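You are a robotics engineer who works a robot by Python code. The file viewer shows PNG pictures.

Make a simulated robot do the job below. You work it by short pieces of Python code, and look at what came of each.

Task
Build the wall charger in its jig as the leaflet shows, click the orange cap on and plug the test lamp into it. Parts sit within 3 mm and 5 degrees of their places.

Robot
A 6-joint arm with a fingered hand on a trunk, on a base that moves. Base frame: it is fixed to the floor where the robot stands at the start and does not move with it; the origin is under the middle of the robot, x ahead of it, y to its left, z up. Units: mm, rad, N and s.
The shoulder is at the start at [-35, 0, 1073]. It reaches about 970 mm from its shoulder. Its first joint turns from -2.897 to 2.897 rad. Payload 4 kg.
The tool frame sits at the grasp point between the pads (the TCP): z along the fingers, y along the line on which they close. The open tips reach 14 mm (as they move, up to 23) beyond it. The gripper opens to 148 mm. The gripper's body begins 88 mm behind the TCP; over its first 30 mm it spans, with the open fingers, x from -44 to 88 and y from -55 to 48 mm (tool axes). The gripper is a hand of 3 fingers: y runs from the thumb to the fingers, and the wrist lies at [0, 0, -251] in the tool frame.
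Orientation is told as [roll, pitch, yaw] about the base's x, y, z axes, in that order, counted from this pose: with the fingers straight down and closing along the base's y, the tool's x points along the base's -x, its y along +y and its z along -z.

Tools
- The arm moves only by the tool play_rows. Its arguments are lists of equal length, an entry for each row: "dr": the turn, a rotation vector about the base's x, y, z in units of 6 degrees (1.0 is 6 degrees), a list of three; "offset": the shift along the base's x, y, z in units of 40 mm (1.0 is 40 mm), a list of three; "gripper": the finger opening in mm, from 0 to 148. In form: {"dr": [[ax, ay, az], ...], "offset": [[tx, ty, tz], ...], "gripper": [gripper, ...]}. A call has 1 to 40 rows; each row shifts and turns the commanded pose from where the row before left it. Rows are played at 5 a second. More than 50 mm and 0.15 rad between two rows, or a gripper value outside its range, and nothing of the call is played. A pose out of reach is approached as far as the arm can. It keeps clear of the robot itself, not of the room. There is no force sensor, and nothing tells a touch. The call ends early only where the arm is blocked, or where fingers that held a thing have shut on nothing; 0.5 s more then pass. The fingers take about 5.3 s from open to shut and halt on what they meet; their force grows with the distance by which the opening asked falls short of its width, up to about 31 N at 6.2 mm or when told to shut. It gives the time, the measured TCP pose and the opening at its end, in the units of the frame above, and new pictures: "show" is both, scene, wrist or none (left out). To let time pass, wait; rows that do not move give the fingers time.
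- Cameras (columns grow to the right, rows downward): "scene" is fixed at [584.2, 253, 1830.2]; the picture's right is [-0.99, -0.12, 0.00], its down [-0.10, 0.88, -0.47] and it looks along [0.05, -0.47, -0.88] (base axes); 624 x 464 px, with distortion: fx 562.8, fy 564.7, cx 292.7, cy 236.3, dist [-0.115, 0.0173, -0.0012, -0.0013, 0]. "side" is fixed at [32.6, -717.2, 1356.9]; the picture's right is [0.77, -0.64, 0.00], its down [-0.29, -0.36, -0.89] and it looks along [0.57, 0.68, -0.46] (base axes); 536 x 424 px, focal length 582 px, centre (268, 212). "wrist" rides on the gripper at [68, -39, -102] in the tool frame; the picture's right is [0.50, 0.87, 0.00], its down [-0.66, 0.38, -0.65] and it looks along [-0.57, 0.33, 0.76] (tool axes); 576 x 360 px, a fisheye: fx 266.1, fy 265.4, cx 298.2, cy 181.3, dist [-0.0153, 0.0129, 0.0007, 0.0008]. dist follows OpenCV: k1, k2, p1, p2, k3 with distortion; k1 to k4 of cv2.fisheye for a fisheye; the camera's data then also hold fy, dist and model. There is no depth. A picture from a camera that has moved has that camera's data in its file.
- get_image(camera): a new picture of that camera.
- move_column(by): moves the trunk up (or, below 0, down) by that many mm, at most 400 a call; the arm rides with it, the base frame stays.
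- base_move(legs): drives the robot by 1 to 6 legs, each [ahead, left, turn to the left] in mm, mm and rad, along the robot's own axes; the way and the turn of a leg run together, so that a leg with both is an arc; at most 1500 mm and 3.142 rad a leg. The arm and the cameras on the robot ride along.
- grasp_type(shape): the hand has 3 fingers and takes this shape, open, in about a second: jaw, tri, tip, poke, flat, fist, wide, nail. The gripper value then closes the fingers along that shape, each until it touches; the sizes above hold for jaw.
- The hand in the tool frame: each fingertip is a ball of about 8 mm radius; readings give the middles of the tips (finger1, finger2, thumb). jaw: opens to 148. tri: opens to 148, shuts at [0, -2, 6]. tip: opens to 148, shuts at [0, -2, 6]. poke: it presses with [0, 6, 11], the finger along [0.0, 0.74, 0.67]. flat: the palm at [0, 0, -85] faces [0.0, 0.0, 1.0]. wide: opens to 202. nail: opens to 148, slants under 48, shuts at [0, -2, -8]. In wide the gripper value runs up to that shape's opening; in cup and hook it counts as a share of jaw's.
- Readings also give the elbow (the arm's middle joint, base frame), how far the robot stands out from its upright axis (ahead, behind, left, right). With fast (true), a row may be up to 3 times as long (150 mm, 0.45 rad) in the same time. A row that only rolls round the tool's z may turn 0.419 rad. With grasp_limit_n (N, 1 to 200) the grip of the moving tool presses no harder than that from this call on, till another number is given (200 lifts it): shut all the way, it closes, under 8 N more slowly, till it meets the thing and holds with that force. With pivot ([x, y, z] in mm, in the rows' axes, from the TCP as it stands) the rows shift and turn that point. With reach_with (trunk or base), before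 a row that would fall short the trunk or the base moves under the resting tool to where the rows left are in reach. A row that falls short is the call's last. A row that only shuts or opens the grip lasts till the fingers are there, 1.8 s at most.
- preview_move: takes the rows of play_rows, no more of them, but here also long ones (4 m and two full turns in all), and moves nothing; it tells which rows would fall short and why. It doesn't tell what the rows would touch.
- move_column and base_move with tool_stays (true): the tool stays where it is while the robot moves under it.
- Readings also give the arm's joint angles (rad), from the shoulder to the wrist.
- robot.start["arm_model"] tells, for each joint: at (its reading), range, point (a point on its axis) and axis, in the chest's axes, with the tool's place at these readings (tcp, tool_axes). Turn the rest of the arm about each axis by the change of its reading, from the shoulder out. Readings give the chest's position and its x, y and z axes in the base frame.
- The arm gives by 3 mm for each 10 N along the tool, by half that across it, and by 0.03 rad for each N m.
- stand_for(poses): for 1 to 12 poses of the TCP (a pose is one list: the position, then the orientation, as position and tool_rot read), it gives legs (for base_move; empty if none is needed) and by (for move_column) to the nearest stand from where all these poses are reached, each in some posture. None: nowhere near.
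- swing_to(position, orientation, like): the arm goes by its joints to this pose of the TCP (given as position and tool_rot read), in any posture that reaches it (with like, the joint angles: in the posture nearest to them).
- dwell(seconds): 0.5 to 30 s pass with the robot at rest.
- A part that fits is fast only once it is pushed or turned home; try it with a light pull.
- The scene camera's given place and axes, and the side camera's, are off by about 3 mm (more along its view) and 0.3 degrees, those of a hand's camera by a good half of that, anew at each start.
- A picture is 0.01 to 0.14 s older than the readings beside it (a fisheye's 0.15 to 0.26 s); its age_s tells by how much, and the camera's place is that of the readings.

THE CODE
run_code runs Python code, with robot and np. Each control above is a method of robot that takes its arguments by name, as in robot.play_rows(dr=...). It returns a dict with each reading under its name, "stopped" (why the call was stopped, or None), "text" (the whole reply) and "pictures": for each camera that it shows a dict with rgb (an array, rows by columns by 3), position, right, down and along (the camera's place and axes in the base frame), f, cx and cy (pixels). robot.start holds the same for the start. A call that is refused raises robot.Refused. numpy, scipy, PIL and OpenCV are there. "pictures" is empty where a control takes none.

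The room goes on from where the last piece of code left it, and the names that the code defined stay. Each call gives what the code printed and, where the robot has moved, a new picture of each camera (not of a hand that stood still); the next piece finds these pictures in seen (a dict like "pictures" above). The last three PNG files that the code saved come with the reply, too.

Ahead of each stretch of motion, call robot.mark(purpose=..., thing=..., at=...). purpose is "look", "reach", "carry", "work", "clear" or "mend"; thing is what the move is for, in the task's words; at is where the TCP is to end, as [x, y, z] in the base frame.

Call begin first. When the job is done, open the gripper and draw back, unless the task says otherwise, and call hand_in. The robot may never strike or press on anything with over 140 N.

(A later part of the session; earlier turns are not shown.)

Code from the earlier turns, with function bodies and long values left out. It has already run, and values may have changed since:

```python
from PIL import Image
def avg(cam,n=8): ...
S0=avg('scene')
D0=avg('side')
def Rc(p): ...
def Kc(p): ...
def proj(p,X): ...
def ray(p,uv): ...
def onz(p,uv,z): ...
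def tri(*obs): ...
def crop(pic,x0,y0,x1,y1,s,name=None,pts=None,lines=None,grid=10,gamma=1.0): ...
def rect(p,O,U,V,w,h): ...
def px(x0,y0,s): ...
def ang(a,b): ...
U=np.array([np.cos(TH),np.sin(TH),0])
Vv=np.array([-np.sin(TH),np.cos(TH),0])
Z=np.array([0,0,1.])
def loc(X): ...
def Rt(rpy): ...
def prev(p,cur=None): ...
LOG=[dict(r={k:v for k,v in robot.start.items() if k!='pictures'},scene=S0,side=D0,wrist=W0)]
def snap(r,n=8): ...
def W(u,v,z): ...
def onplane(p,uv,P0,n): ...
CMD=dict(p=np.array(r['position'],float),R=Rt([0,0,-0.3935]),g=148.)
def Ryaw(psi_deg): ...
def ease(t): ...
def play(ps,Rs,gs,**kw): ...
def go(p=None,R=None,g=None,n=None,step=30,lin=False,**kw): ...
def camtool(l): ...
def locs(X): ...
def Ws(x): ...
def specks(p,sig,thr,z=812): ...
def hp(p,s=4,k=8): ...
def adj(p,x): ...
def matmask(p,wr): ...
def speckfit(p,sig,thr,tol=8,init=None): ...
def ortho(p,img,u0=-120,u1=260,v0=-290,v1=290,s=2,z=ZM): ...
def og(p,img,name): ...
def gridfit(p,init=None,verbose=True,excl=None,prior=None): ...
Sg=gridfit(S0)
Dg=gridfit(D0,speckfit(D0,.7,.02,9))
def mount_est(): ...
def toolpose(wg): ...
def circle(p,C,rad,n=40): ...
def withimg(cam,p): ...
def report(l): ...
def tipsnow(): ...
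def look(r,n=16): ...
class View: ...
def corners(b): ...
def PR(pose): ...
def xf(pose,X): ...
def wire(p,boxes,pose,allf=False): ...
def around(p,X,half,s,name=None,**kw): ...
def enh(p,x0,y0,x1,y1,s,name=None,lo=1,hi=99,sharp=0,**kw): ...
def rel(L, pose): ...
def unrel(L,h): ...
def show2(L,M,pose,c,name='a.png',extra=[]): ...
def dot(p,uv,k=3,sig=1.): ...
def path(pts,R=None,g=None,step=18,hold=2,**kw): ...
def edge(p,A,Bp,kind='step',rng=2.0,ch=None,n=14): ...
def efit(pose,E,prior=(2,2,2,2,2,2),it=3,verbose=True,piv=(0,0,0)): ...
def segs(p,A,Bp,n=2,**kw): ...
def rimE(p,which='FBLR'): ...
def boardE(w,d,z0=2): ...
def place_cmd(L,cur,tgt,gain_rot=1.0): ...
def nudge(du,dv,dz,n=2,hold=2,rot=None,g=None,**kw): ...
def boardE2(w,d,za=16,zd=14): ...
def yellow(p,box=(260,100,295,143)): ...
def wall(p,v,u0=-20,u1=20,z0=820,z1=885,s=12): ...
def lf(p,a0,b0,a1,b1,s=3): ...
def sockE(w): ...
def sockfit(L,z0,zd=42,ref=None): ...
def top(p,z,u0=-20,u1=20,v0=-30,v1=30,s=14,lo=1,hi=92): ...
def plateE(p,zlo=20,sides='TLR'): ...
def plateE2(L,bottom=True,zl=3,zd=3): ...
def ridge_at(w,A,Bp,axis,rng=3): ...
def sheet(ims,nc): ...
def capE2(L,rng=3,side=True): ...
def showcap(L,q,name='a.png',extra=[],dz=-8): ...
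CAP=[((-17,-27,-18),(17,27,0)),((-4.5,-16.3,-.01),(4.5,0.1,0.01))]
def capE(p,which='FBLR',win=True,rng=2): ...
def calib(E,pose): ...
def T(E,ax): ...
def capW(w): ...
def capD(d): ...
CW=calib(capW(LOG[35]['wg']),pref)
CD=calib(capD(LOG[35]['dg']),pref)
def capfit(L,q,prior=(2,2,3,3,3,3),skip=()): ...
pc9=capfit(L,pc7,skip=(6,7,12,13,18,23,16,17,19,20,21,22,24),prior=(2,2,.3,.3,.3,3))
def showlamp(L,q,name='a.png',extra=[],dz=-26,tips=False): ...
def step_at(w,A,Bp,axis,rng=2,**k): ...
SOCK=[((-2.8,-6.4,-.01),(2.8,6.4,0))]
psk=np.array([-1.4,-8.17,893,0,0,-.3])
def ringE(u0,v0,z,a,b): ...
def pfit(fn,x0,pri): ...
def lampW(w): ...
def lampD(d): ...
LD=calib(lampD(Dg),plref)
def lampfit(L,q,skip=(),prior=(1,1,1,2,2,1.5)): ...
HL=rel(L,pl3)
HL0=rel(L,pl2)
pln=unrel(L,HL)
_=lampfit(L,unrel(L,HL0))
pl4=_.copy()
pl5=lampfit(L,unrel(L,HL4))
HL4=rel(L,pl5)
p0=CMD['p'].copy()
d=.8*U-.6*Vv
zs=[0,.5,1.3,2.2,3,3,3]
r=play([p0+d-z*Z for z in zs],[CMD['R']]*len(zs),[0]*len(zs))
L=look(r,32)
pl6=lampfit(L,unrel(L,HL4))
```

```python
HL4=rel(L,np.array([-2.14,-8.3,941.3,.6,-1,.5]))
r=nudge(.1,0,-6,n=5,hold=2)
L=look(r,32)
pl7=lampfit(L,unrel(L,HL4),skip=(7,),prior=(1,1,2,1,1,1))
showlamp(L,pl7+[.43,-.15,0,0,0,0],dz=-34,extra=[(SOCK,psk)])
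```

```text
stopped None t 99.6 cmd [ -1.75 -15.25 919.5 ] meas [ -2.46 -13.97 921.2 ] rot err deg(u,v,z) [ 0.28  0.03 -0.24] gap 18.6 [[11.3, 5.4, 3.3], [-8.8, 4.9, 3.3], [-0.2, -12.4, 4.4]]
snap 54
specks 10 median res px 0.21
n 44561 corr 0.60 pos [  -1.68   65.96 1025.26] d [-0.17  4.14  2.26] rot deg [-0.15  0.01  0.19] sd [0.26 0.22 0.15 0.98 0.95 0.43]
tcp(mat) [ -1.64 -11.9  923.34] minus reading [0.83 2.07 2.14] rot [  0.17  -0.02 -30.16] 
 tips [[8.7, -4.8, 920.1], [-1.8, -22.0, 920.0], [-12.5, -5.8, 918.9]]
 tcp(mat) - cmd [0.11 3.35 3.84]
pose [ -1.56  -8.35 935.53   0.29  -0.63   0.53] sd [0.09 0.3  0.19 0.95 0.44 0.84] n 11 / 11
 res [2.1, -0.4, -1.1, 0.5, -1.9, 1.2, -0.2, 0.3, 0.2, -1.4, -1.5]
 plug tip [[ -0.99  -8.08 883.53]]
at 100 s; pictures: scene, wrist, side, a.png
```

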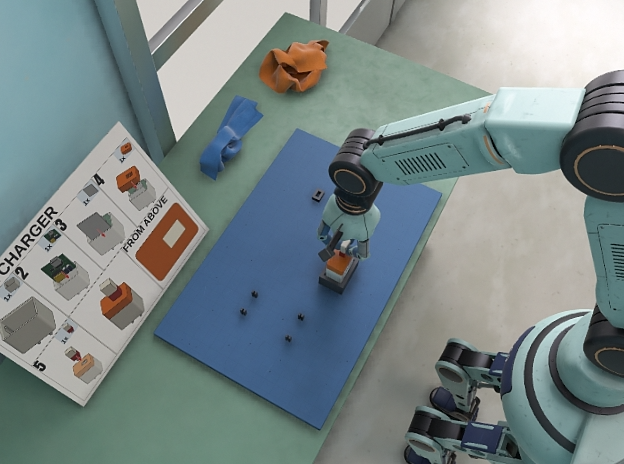

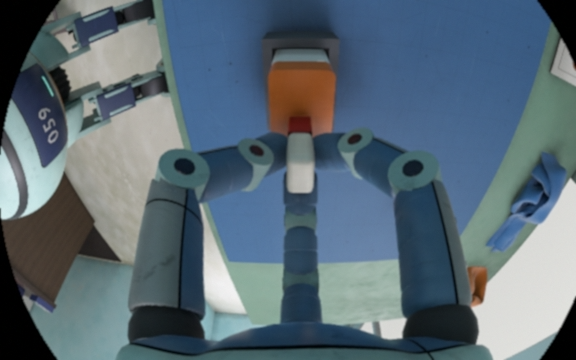

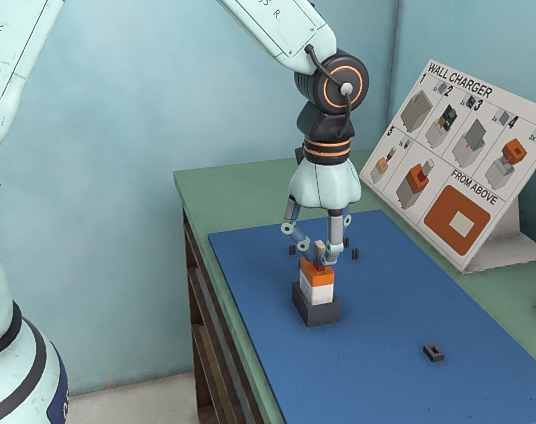

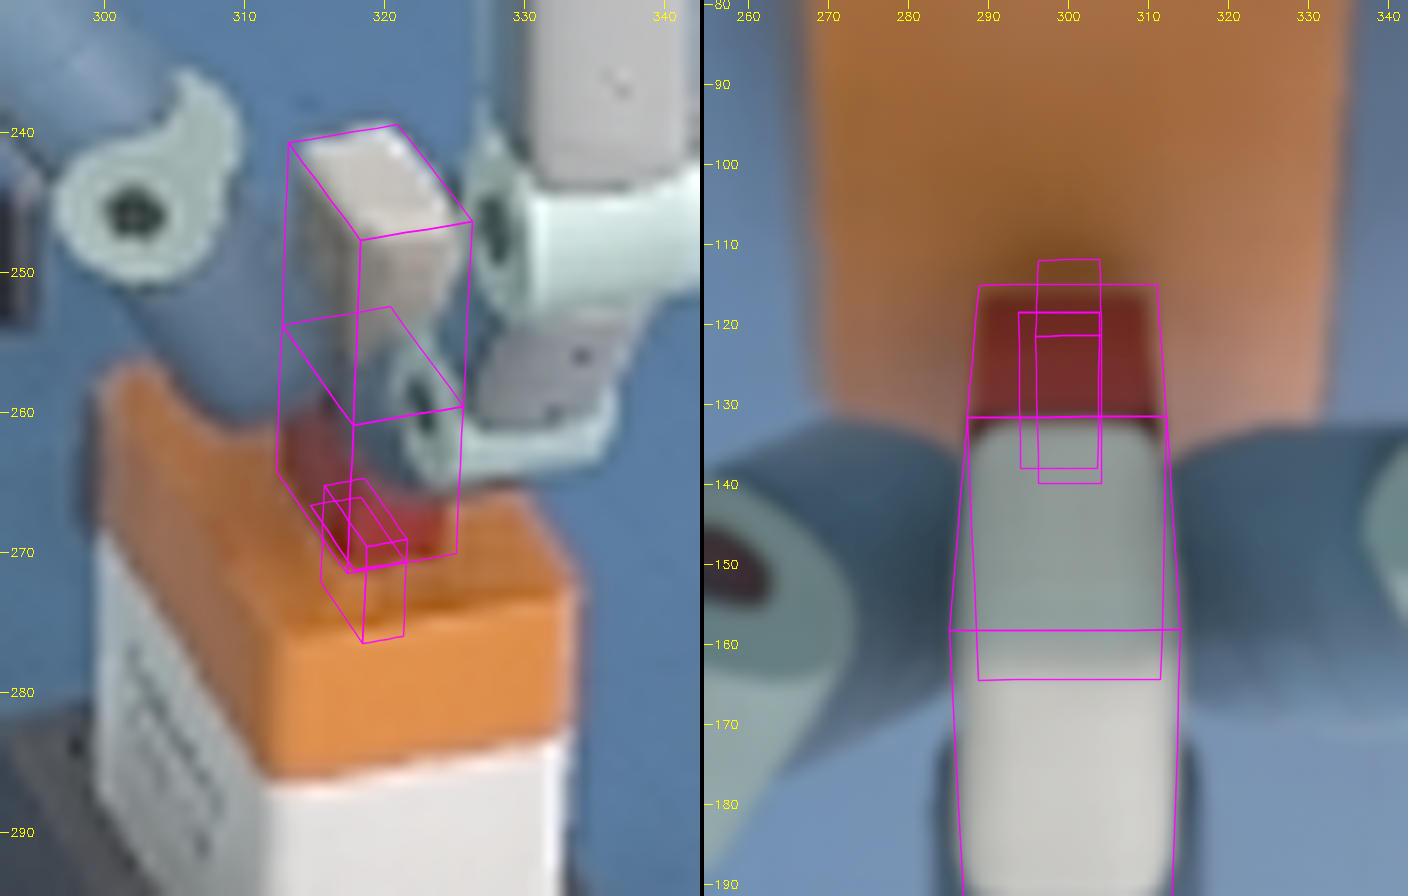

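```python
HL4=rel(L,pl7)
r=nudge(.1,0,-4.8,n=4,hold=3)
L=look(r,32)
pl8=lampfit(L,unrel(L,HL4),skip=(7,),prior=(1,1,2,1,1,1))
showlamp(L,pl8+[.43,-.15,0,0,0,0],dz=-34,extra=[(SOCK,psk)])
```

```text
stopped None t 101.5 cmd [ -1.65 -15.25 914.7 ] meas [ -2.53 -14.32 919.3 ] rot err deg(u,v,z) [ 0.28 -0.1  -0.24] gap 19.7 [[10.2, 5.5, 3.6], [-8.8, 4.9, 3.3], [-0.2, -12.4, 4.4]]
snap 55
specks 10 median res px 0.27
n 44820 corr 0.60 pos [  -1.51   65.69 1023.75] d [-1.34  3.21  2.45] rot deg [-0.14  0.04  0.35] sd [0.25 0.21 0.15 0.96 0.93 0.41]
tcp(mat) [ -1.28 -11.94 921.66] minus reading [1.26 2.38 2.36] rot [  0.32  -0.07 -30.14] 
 tips [[8.6, -5.9, 918.1], [-1.4, -22.0, 918.3], [-12.1, -5.9, 917.3]]
 tcp(mat) - cmd [0.37 3.31 6.96]
pose [ -1.37  -8.18 934.88   0.36  -0.56   0.69] sd [0.08 0.28 0.17 0.88 0.34 0.84] n 11 / 11
 res [1.5, 0.3, -1.2, -0.1, -1.1, 0.9, 0.1, 0.1, -0.1, -0.6, -1.6]
 plug tip [[ -0.86  -7.85 882.88]]
at 101 s; pictures: scene, wrist, side, a.png
```

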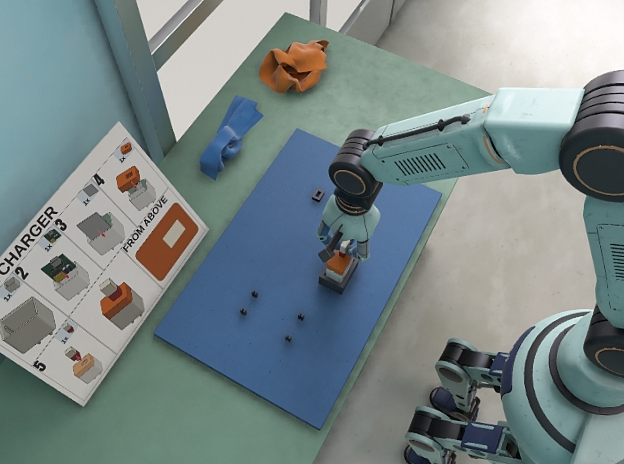

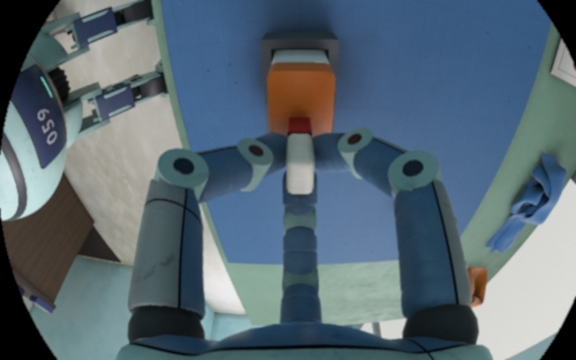

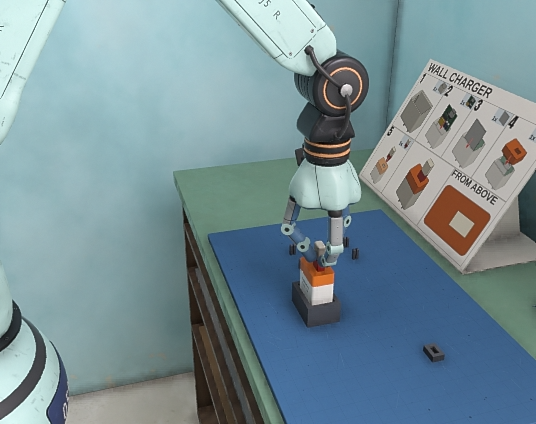

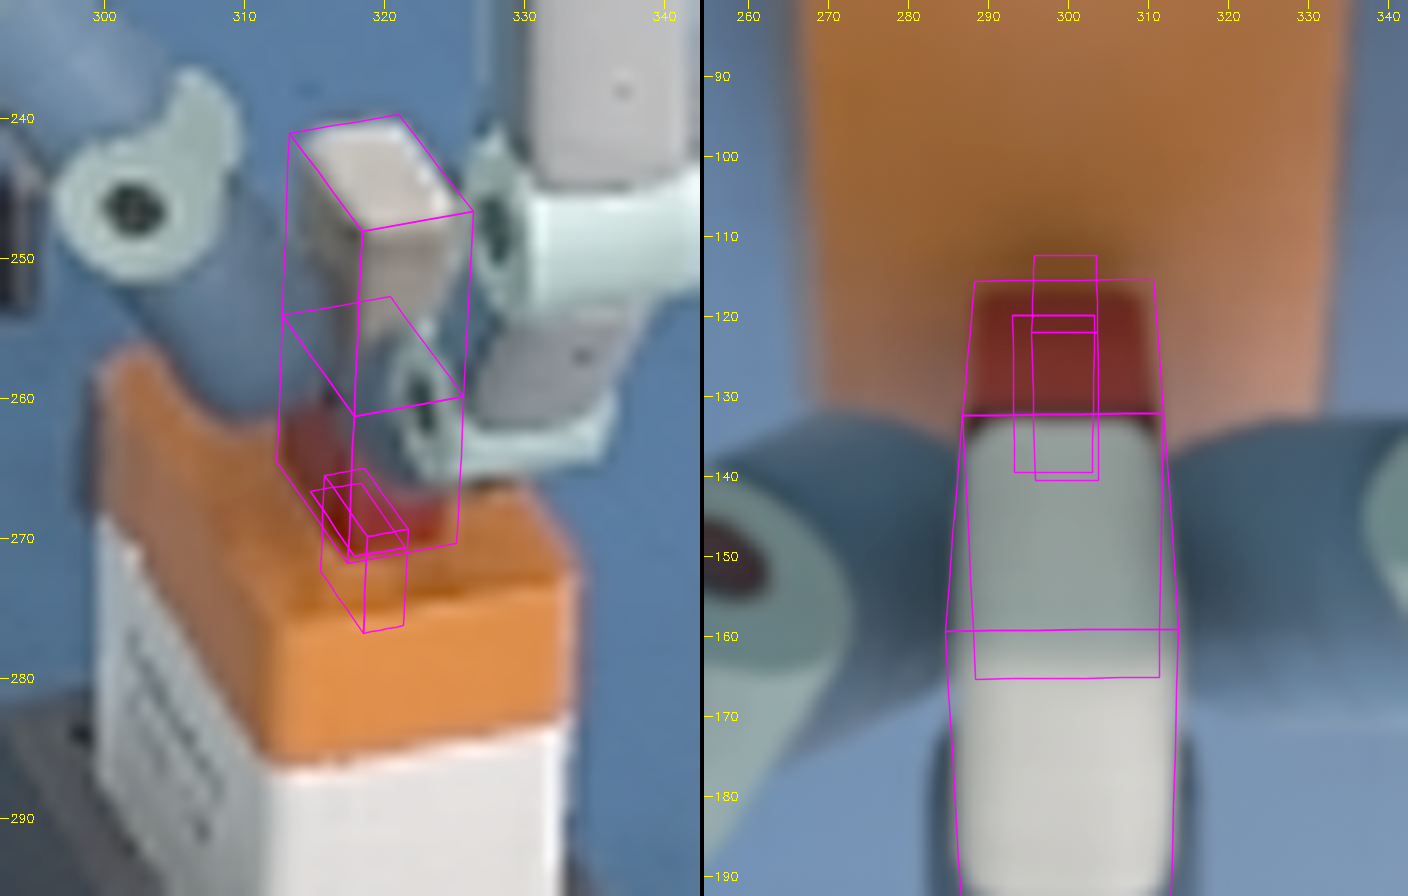

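```python
def capside(L,q):
    d=L['dg'];w=L['wg']
    E=[(w,a,b,k) for i,(a,b,k,ax) in enumerate(CW) if i in (1,2,4,5,8,9,14,15)]+[(d,a,b,k) for i,(a,b,k,ax) in enumerate(CD) if i in (0,1,6,8)]
    return efit(q,E,prior=(1,1,3,1,1,1),it=4)
c0=capside(L,pc9)
HL4=rel(L,pl8)
r=nudge(0,0,10.3,n=5,hold=2)
L=look(r,32)
pl9=lampfit(L,unrel(L,HL4)-[0,0,1.7,0,0,0],skip=(7,),prior=(1,1,2,1,1,1))
c1=capside(L,pc9+[0,0,1,0,0,0])
print('lamp rose',pl9[2]-pl8[2],'cap rose',c1[2]-c0[2])
Image.fromarray(np.hstack([enh(LOG[i]['dg'],288,230,344,315,11,grid=10,gamma=.8) for i in (-2,-1)])).save('b.png')
```

```text
pose [ -0.21   0.15 894.7   -0.49  -0.67  -0.5 ] sd [0.1  0.1  0.29 0.38 0.87 0.38] n 12 / 12
 res [1.9, -0.3, -0.2, -0.0, 0.2, 0.3, -0.5, 0.0, 1.5, -2.9, -0.6, -0.8]
stopped None t 103.4 cmd [ -1.65 -15.25 925.  ] meas [ -2.53 -16.16 923.6 ] rot err deg(u,v,z) [ 0.28  0.03 -0.24] gap 18.6 [[10.9, 5.9, 3.0], [-8.8, 4.9, 3.3], [0.3, -13.8, 4.7]]
snap 56
specks 9 median res px 0.16
n 43731 corr 0.60 pos [  -1.61   65.07 1027.5 ] d [0.29 2.34 2.5 ] rot deg [-0.02 -0.05  0.24] sd [0.27 0.23 0.16 1.01 0.98 0.44]
tcp(mat) [ -1.65 -12.9  925.67] minus reading [0.88 3.26 2.07] rot [  0.1    0.01 -30.16] 
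 tips [[8.9, -6.4, 922.7], [-1.8, -23.0, 922.3], [-13.4, -5.7, 921.0]]
 tcp(mat) - cmd [0.   2.35 0.67]
pose [ -2.14  -9.17 937.36   0.01  -1.19   0.61] sd [0.09 0.28 0.2  0.9  0.52 0.81] n 11 / 11
 res [1.2, 1.2, -0.8, -0.4, -1.4, 2.6, 0.1, 0.1, 0.0, -4.4, -2.8]
 plug tip [[ -1.06  -9.15 885.37]]
pose [ -0.14  -0.36 894.66  -0.52  -0.68  -0.18] sd [0.09 0.1  0.27 0.38 0.87 0.37] n 12 / 12
 res [0.5, -0.3, 0.4, -0.0, 0.0, 0.3, -0.3, -0.0, 0.6, -1.0, -0.5, -1.2]
lamp rose 2.4798778484619106 cap rose -0.0349128191236332
at 103 s; pictures: scene, wrist, side, b.png
```

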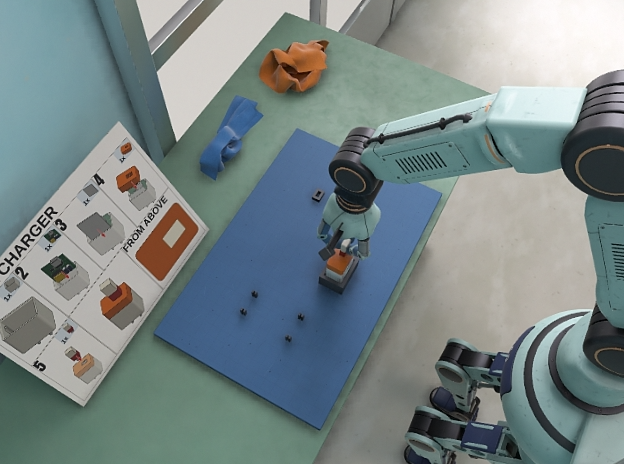

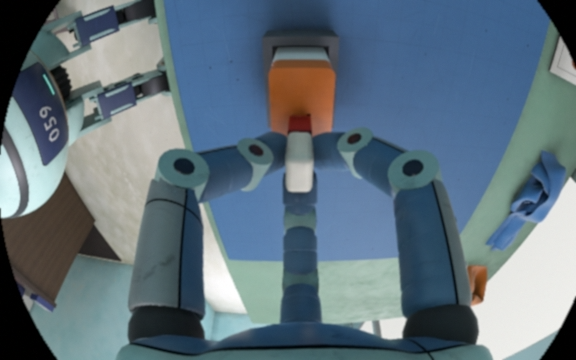

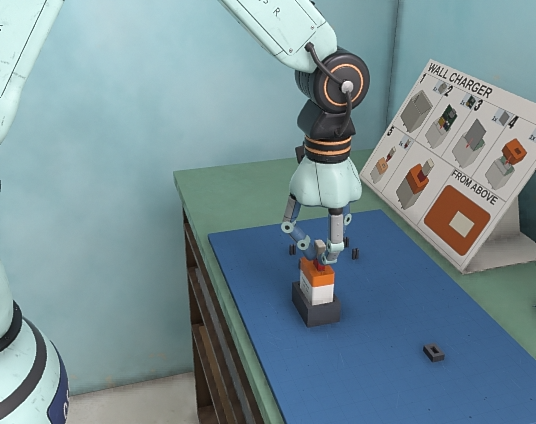

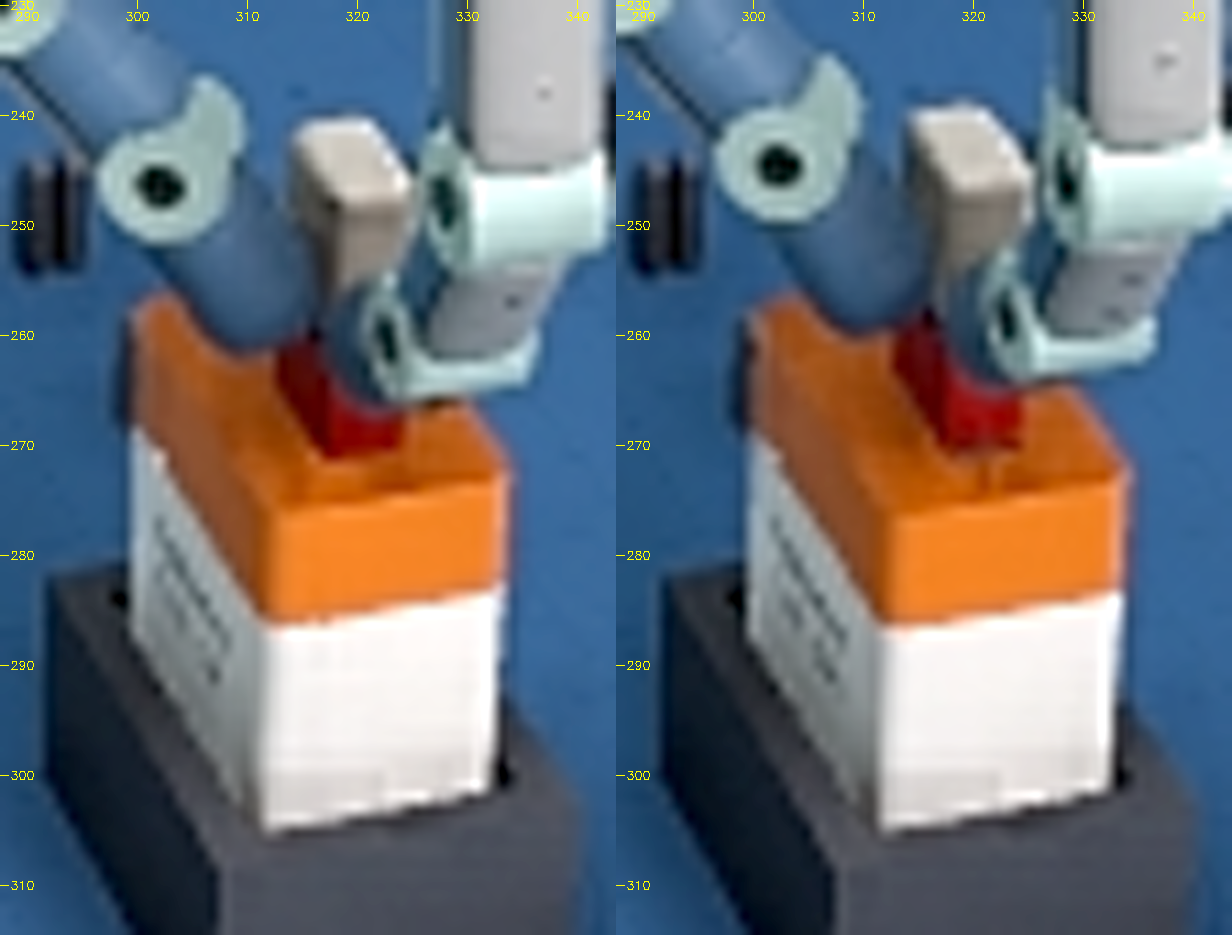

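```python
L['dg']=withimg(Dg,avg('side',12)); L['sg']=withimg(Sg,avg('scene',12)); L['wg']=withimg(L['wg'],avg('wrist',48))
sheet([enh(LOG[i]['dg'],308,258,330,278,17,grid=5,gamma=.8) for i in (53,54,55,56)]+[enh(LOG[i]['wg'],285,104,316,132,12,grid=5,gamma=.8,sharp=1) for i in (53,54,55,56)]+[enh(LOG[i]['sg'],333,242,355,262,17,grid=5,gamma=.8) for i in (53,54,55,56)],4).save('a.png')
np.set_printoptions(linewidth=200)
for i in (55,56):
    print(i);print(LOG[i]['dg']['f32'][266:275,312:327,2].round().astype(int))
```

```text
55
[[34 37 18 20 23 17 40 55 59 62 59 79 87 89 69]
 [30 36 28 14 16 12 33 39 49 62 63 58 52 64 49]
 [28 29 38 17  8  7 29 29 31 38 39 33 33 58 47]
 [27 26 30 31  1  1 26 25 24 29 26 19 26 46 38]
 [26 26 27 35 18  0 15 17 18 19 16 10 25 39 31]
 [31 26 24 30 52 13  7 21 22 24 33 36 33 36 33]
 [35 30 27 27 37 43 48 48 42 35 31 28 24 33 32]
 [38 33 24 21 30 35 33 34 35 27 23 21 18 20 21]
 [39 33 24 20 31 30 27 25 25 18 13 11 12 13 29]]
56
[[32 32 40 24 23 14 34 36 41 46 48 43 40 66 59]
 [31 33 36 35 19 14 32 33 36 37 32 29 26 50 48]
 [30 29 30 39 24 10 32 29 29 37 31 26 24 43 38]
 [29 26 23 31 42  6 28 32 32 38 32 31 35 45 40]
 [31 28 22 27 40 22 27 26 32 40 37 19 16 40 34]
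 [34 34 29 25 35 44 34 46 43 44 49 51 38 36 35]
 [33 31 29 26 31 39 48 45 43 30 47 32 27 32 35]
 [38 33 30 29 26 30 36 40 33 19 38 25 21 20 24]
 [38 33 30 30 29 33 30 32 25 13 27 16 13 16 22]]
at 103 s; pictures: a.png
```

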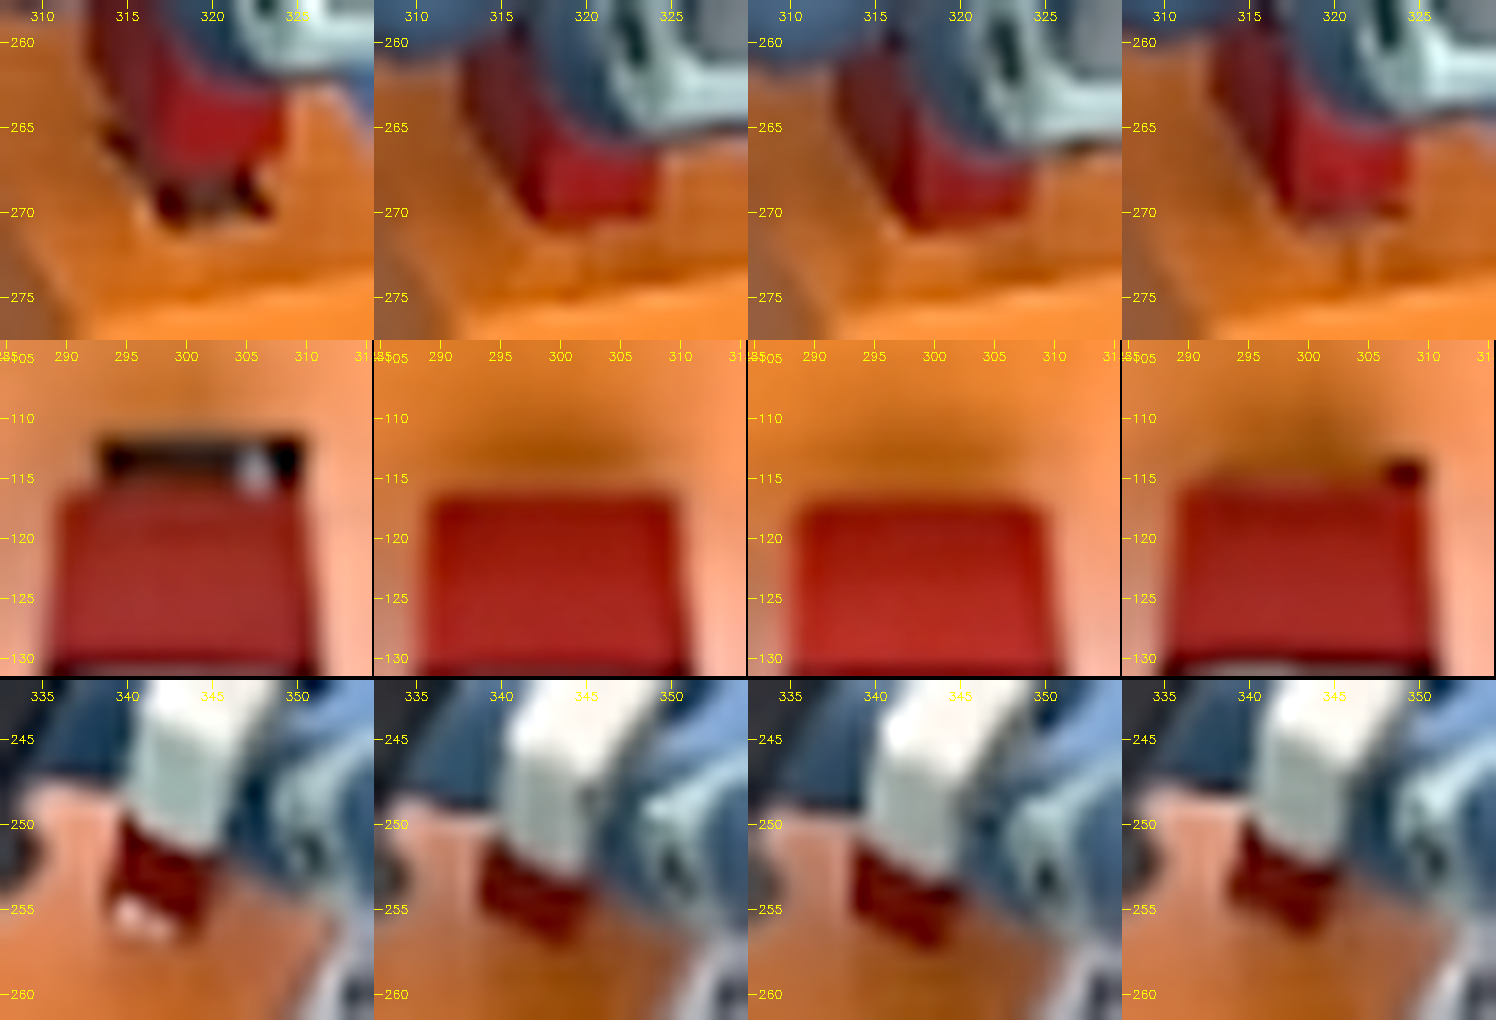

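```python
HL4=rel(L,pl9)
robot.mark(purpose='work',thing='test lamp',at=(CMD['p']-11.5*Z).tolist())
p0=CMD['p'].copy(); d=.15*U+.3*Vv
zs=[1.5,3,4.5,6.5,8.5,10,11.5,11.5,11.5,11.5]
r=play([p0+d-z*Z for z in zs],[CMD['R']]*len(zs),[0]*len(zs))
L=look(r,32)
pl10=lampfit(L,pl8,skip=(7,),prior=(1,1,2,1,1,1))
c2=capside(L,pc9)
showlamp(L,pl10+[.43,-.15,0,0,0,0],dz=-34,extra=[(CAP[:1],c2)])
```

```text
stopped None t 105.9 cmd [ -1.5  -14.95 913.5 ] meas [ -1.62 -14.7  919.7 ] rot err deg(u,v,z) [ 0.28 -0.1  -0.12] gap 19.5 [[10.9, 5.9, 3.0], [-8.8, 4.9, 3.3], [0.4, -12.4, 4.1]]
snap 57
specks 10 median res px 0.16
n 44876 corr 0.61 pos [  -0.68   65.65 1023.8 ] d [-0.04  3.59  2.4 ] rot deg [-0.07 -0.06  0.21] sd [0.25 0.21 0.15 0.95 0.92 0.41]
tcp(mat) [ -0.51 -12.03 921.75] minus reading [1.11 2.67 2.05] rot [  0.28  -0.05 -30.13] 
 tips [[10.1, -5.6, 918.8], [-0.7, -22.1, 918.4], [-11.0, -5.4, 917.7]]
 tcp(mat) - cmd [0.99 2.92 8.25]
pose [ -0.7   -8.32 934.93   0.54  -0.47   1.12] sd [0.08 0.29 0.18 0.91 0.41 0.85] n 11 / 11
 res [0.8, 0.3, -1.7, 0.2, -1.4, 1.4, 0.2, -0.2, -0.4, -0.5, -1.8]
 plug tip [[ -0.28  -7.83 882.93]]
pose [  0.12  -0.28 894.77  -0.25  -1.08  -0.34] sd [0.08 0.1  0.26 0.38 0.94 0.38] n 12 / 12
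 res [0.7, -0.3, 0.0, -0.3, -0.3, 0.5, -0.3, 0.2, 0.6, 0.1, -0.2, -1.1]
at 106 s; pictures: scene, wrist, side, a.png
```

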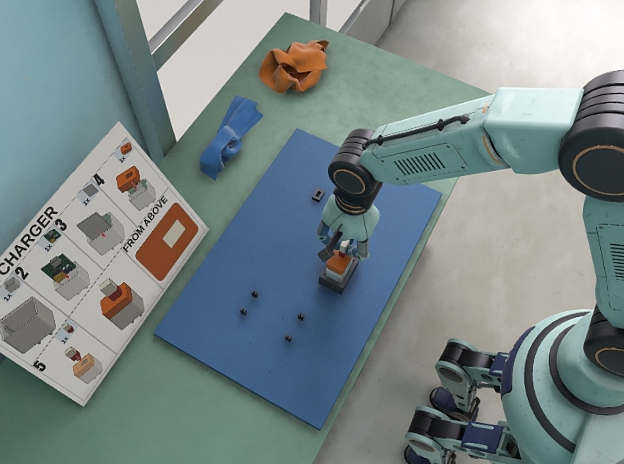

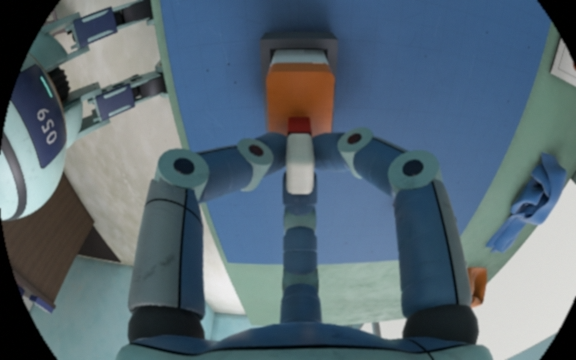

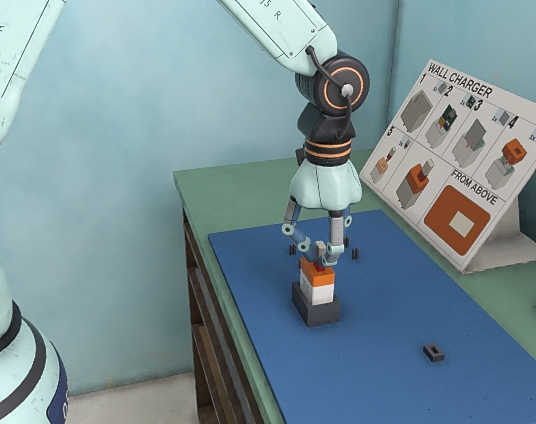

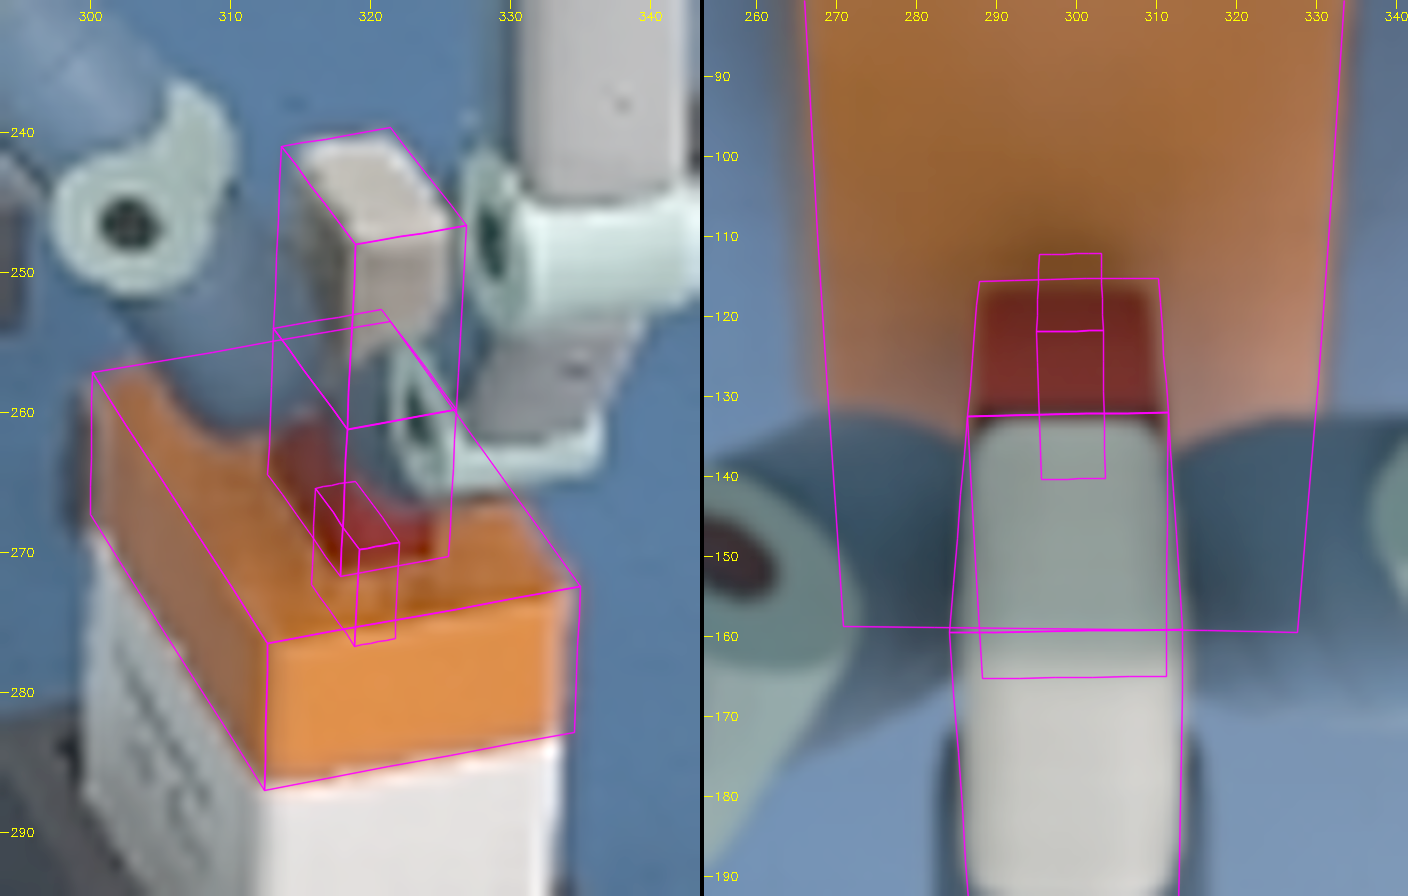

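```python
c=loc(CMD['p'])
robot.mark(purpose='clear',thing='test lamp',at=W(-45,-15,1030).tolist())
zs=[916.5,919,920.3,920.3,920.5,921,922.5,926];gs=[0,0,0,22,28,34,40,46]
r=play([W(c[0],c[1],z) for z in zs],[CMD['R']]*len(zs),gs)
if r['finger_gap']>38:
    r=path([(c[0],c[1],965),(-45,-15,1030)],g=70,step=18)
L=look(r,32)
d=L['dg'];s=L['sg'];w=L['wg']
cf=efit(pc9,[(d,a,b,k) for i,(a,b,k,ax) in enumerate(CD) if i in (0,1,4,6,8)]+capE(w,'FL',False),prior=(1,1,2,1,1,1))
lf_=efit(pl10,[(d,a,b,dict(k,ch=(0,1,0)) if i==1 else k) for i,(a,b,k,ax) in enumerate(LD)]+segs(d,(-3,-9.4,-21.9),(3,-9.4,-21.9),1,ch=(0,1,0))+segs(w,(-3,9.4,-21.9),(3,9.4,-21.9),1,ch=(0,1,0))+segs(w,(-5.5,-6,-21.9),(-5.5,6,-21.9),1,ch=(0,1,0)),prior=(1,1,2,1,1,1))
sheet([crop(d,280,225,355,335,7,gamma=.8),around(w,[0,0,890],(38,55),7,gamma=.8)],2).save('a.png')
Image.fromarray(np.hstack([np.clip(abs(s['f32']-S0['f32'])*3,0,255).astype(np.uint8)[:424],np.clip(abs(d['f32']-D0['f32'])*3,0,255).astype(np.uint8)])).save('b.png')
```

```text
stopped None t 108.5 cmd [ -1.5  -14.95 926.  ] meas [ -1.86 -14.91 925.5 ] rot err deg(u,v,z) [ 0.28  0.03 -0.24] gap 45.7 [[26.4, 15.3, 5.7], [-26.9, 14.7, 6.0], [-0.5, -32.0, 5.8]]
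stopped None t 110.4 cmd [ -45.  -15. 1030.] meas [ -46.23  -14.75 1028.3 ] rot err deg(u,v,z) [ 0.23 -0.07 -0.24] gap 70.1 [[37.3, 21.5, 6.0], [-36.8, 21.0, 5.1], [-0.1, -43.3, 6.4]]
snap 58
specks 8 median res px 0.11
n 30387 corr 0.55 pos [ -46.27   65.37 1133.36] d [-2.05  3.24  2.46] rot deg [-0.14 -0.27  0.38] sd [0.83 0.71 0.53 2.23 2.14 0.84]
tcp(mat) [ -45.63  -12.59 1031.52] minus reading [0.59 2.16 3.22] rot [  0.18  -0.27 -30.04] 
 tips [[-8.3, 8.9, 1025.8], [-45.9, -54.9, 1026.3], [-83.1, 9.0, 1025.0]]
 tcp(mat) - cmd [-0.63  2.41  1.52]
pose [ -0.19  -0.1  894.78  -0.16  -1.03   0.11] sd [0.19 0.16 0.27 0.46 1.14 0.64] n 9 / 9
 res [0.2, -1.9, -0.2, -0.5, -1.9, 1.3, 0.4, 0.3, 0.0]
pose [ -1.03  -8.27 934.86   0.38   1.58   1.13] sd [0.64 0.35 0.24 0.91 1.9  1.  ] n 6 / 6
 res [0.8, -0.9, -1.6, -0.3, 0.2, 0.9]
at 110 s; pictures: scene, wrist, side, a.png, b.png
```

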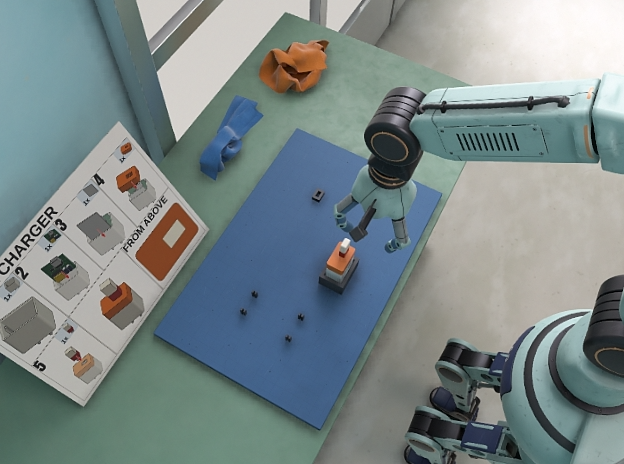

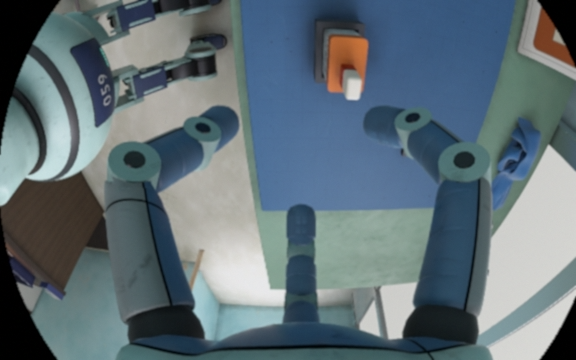

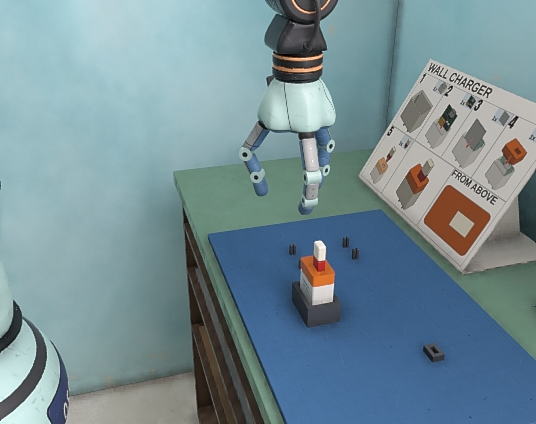

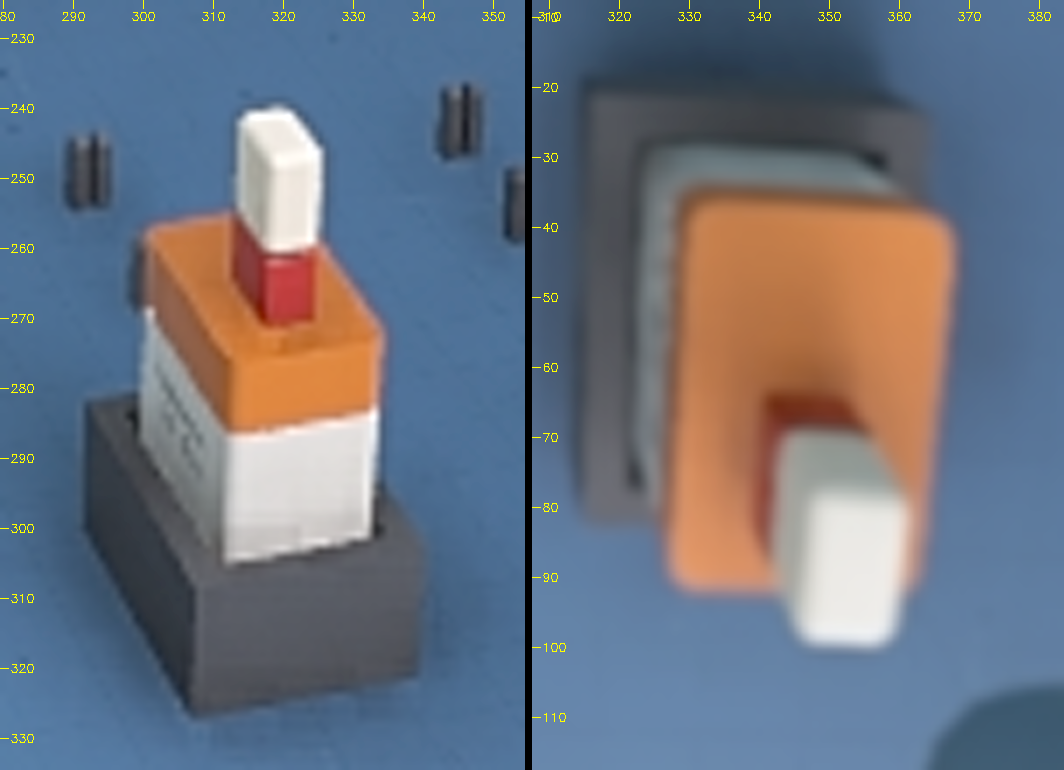

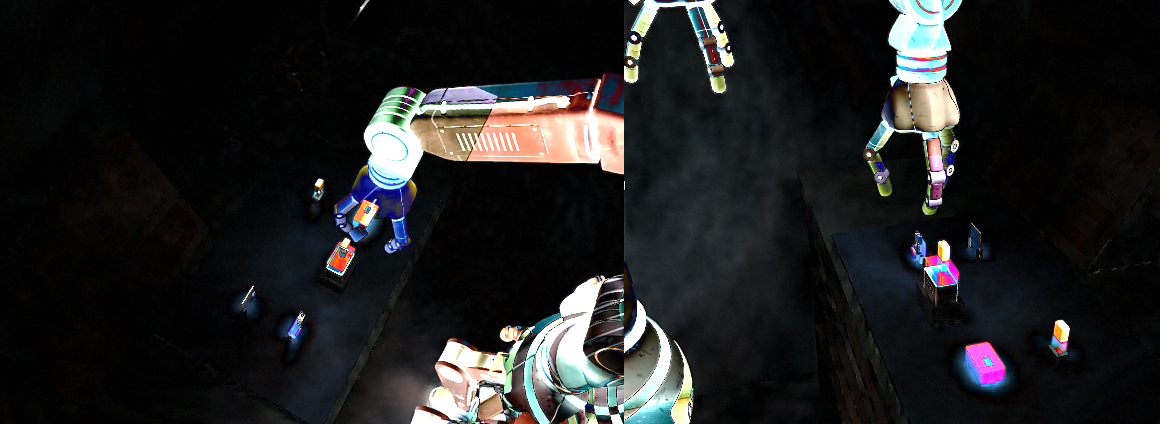

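Request:
hand_in()

```text
Handed in.
```

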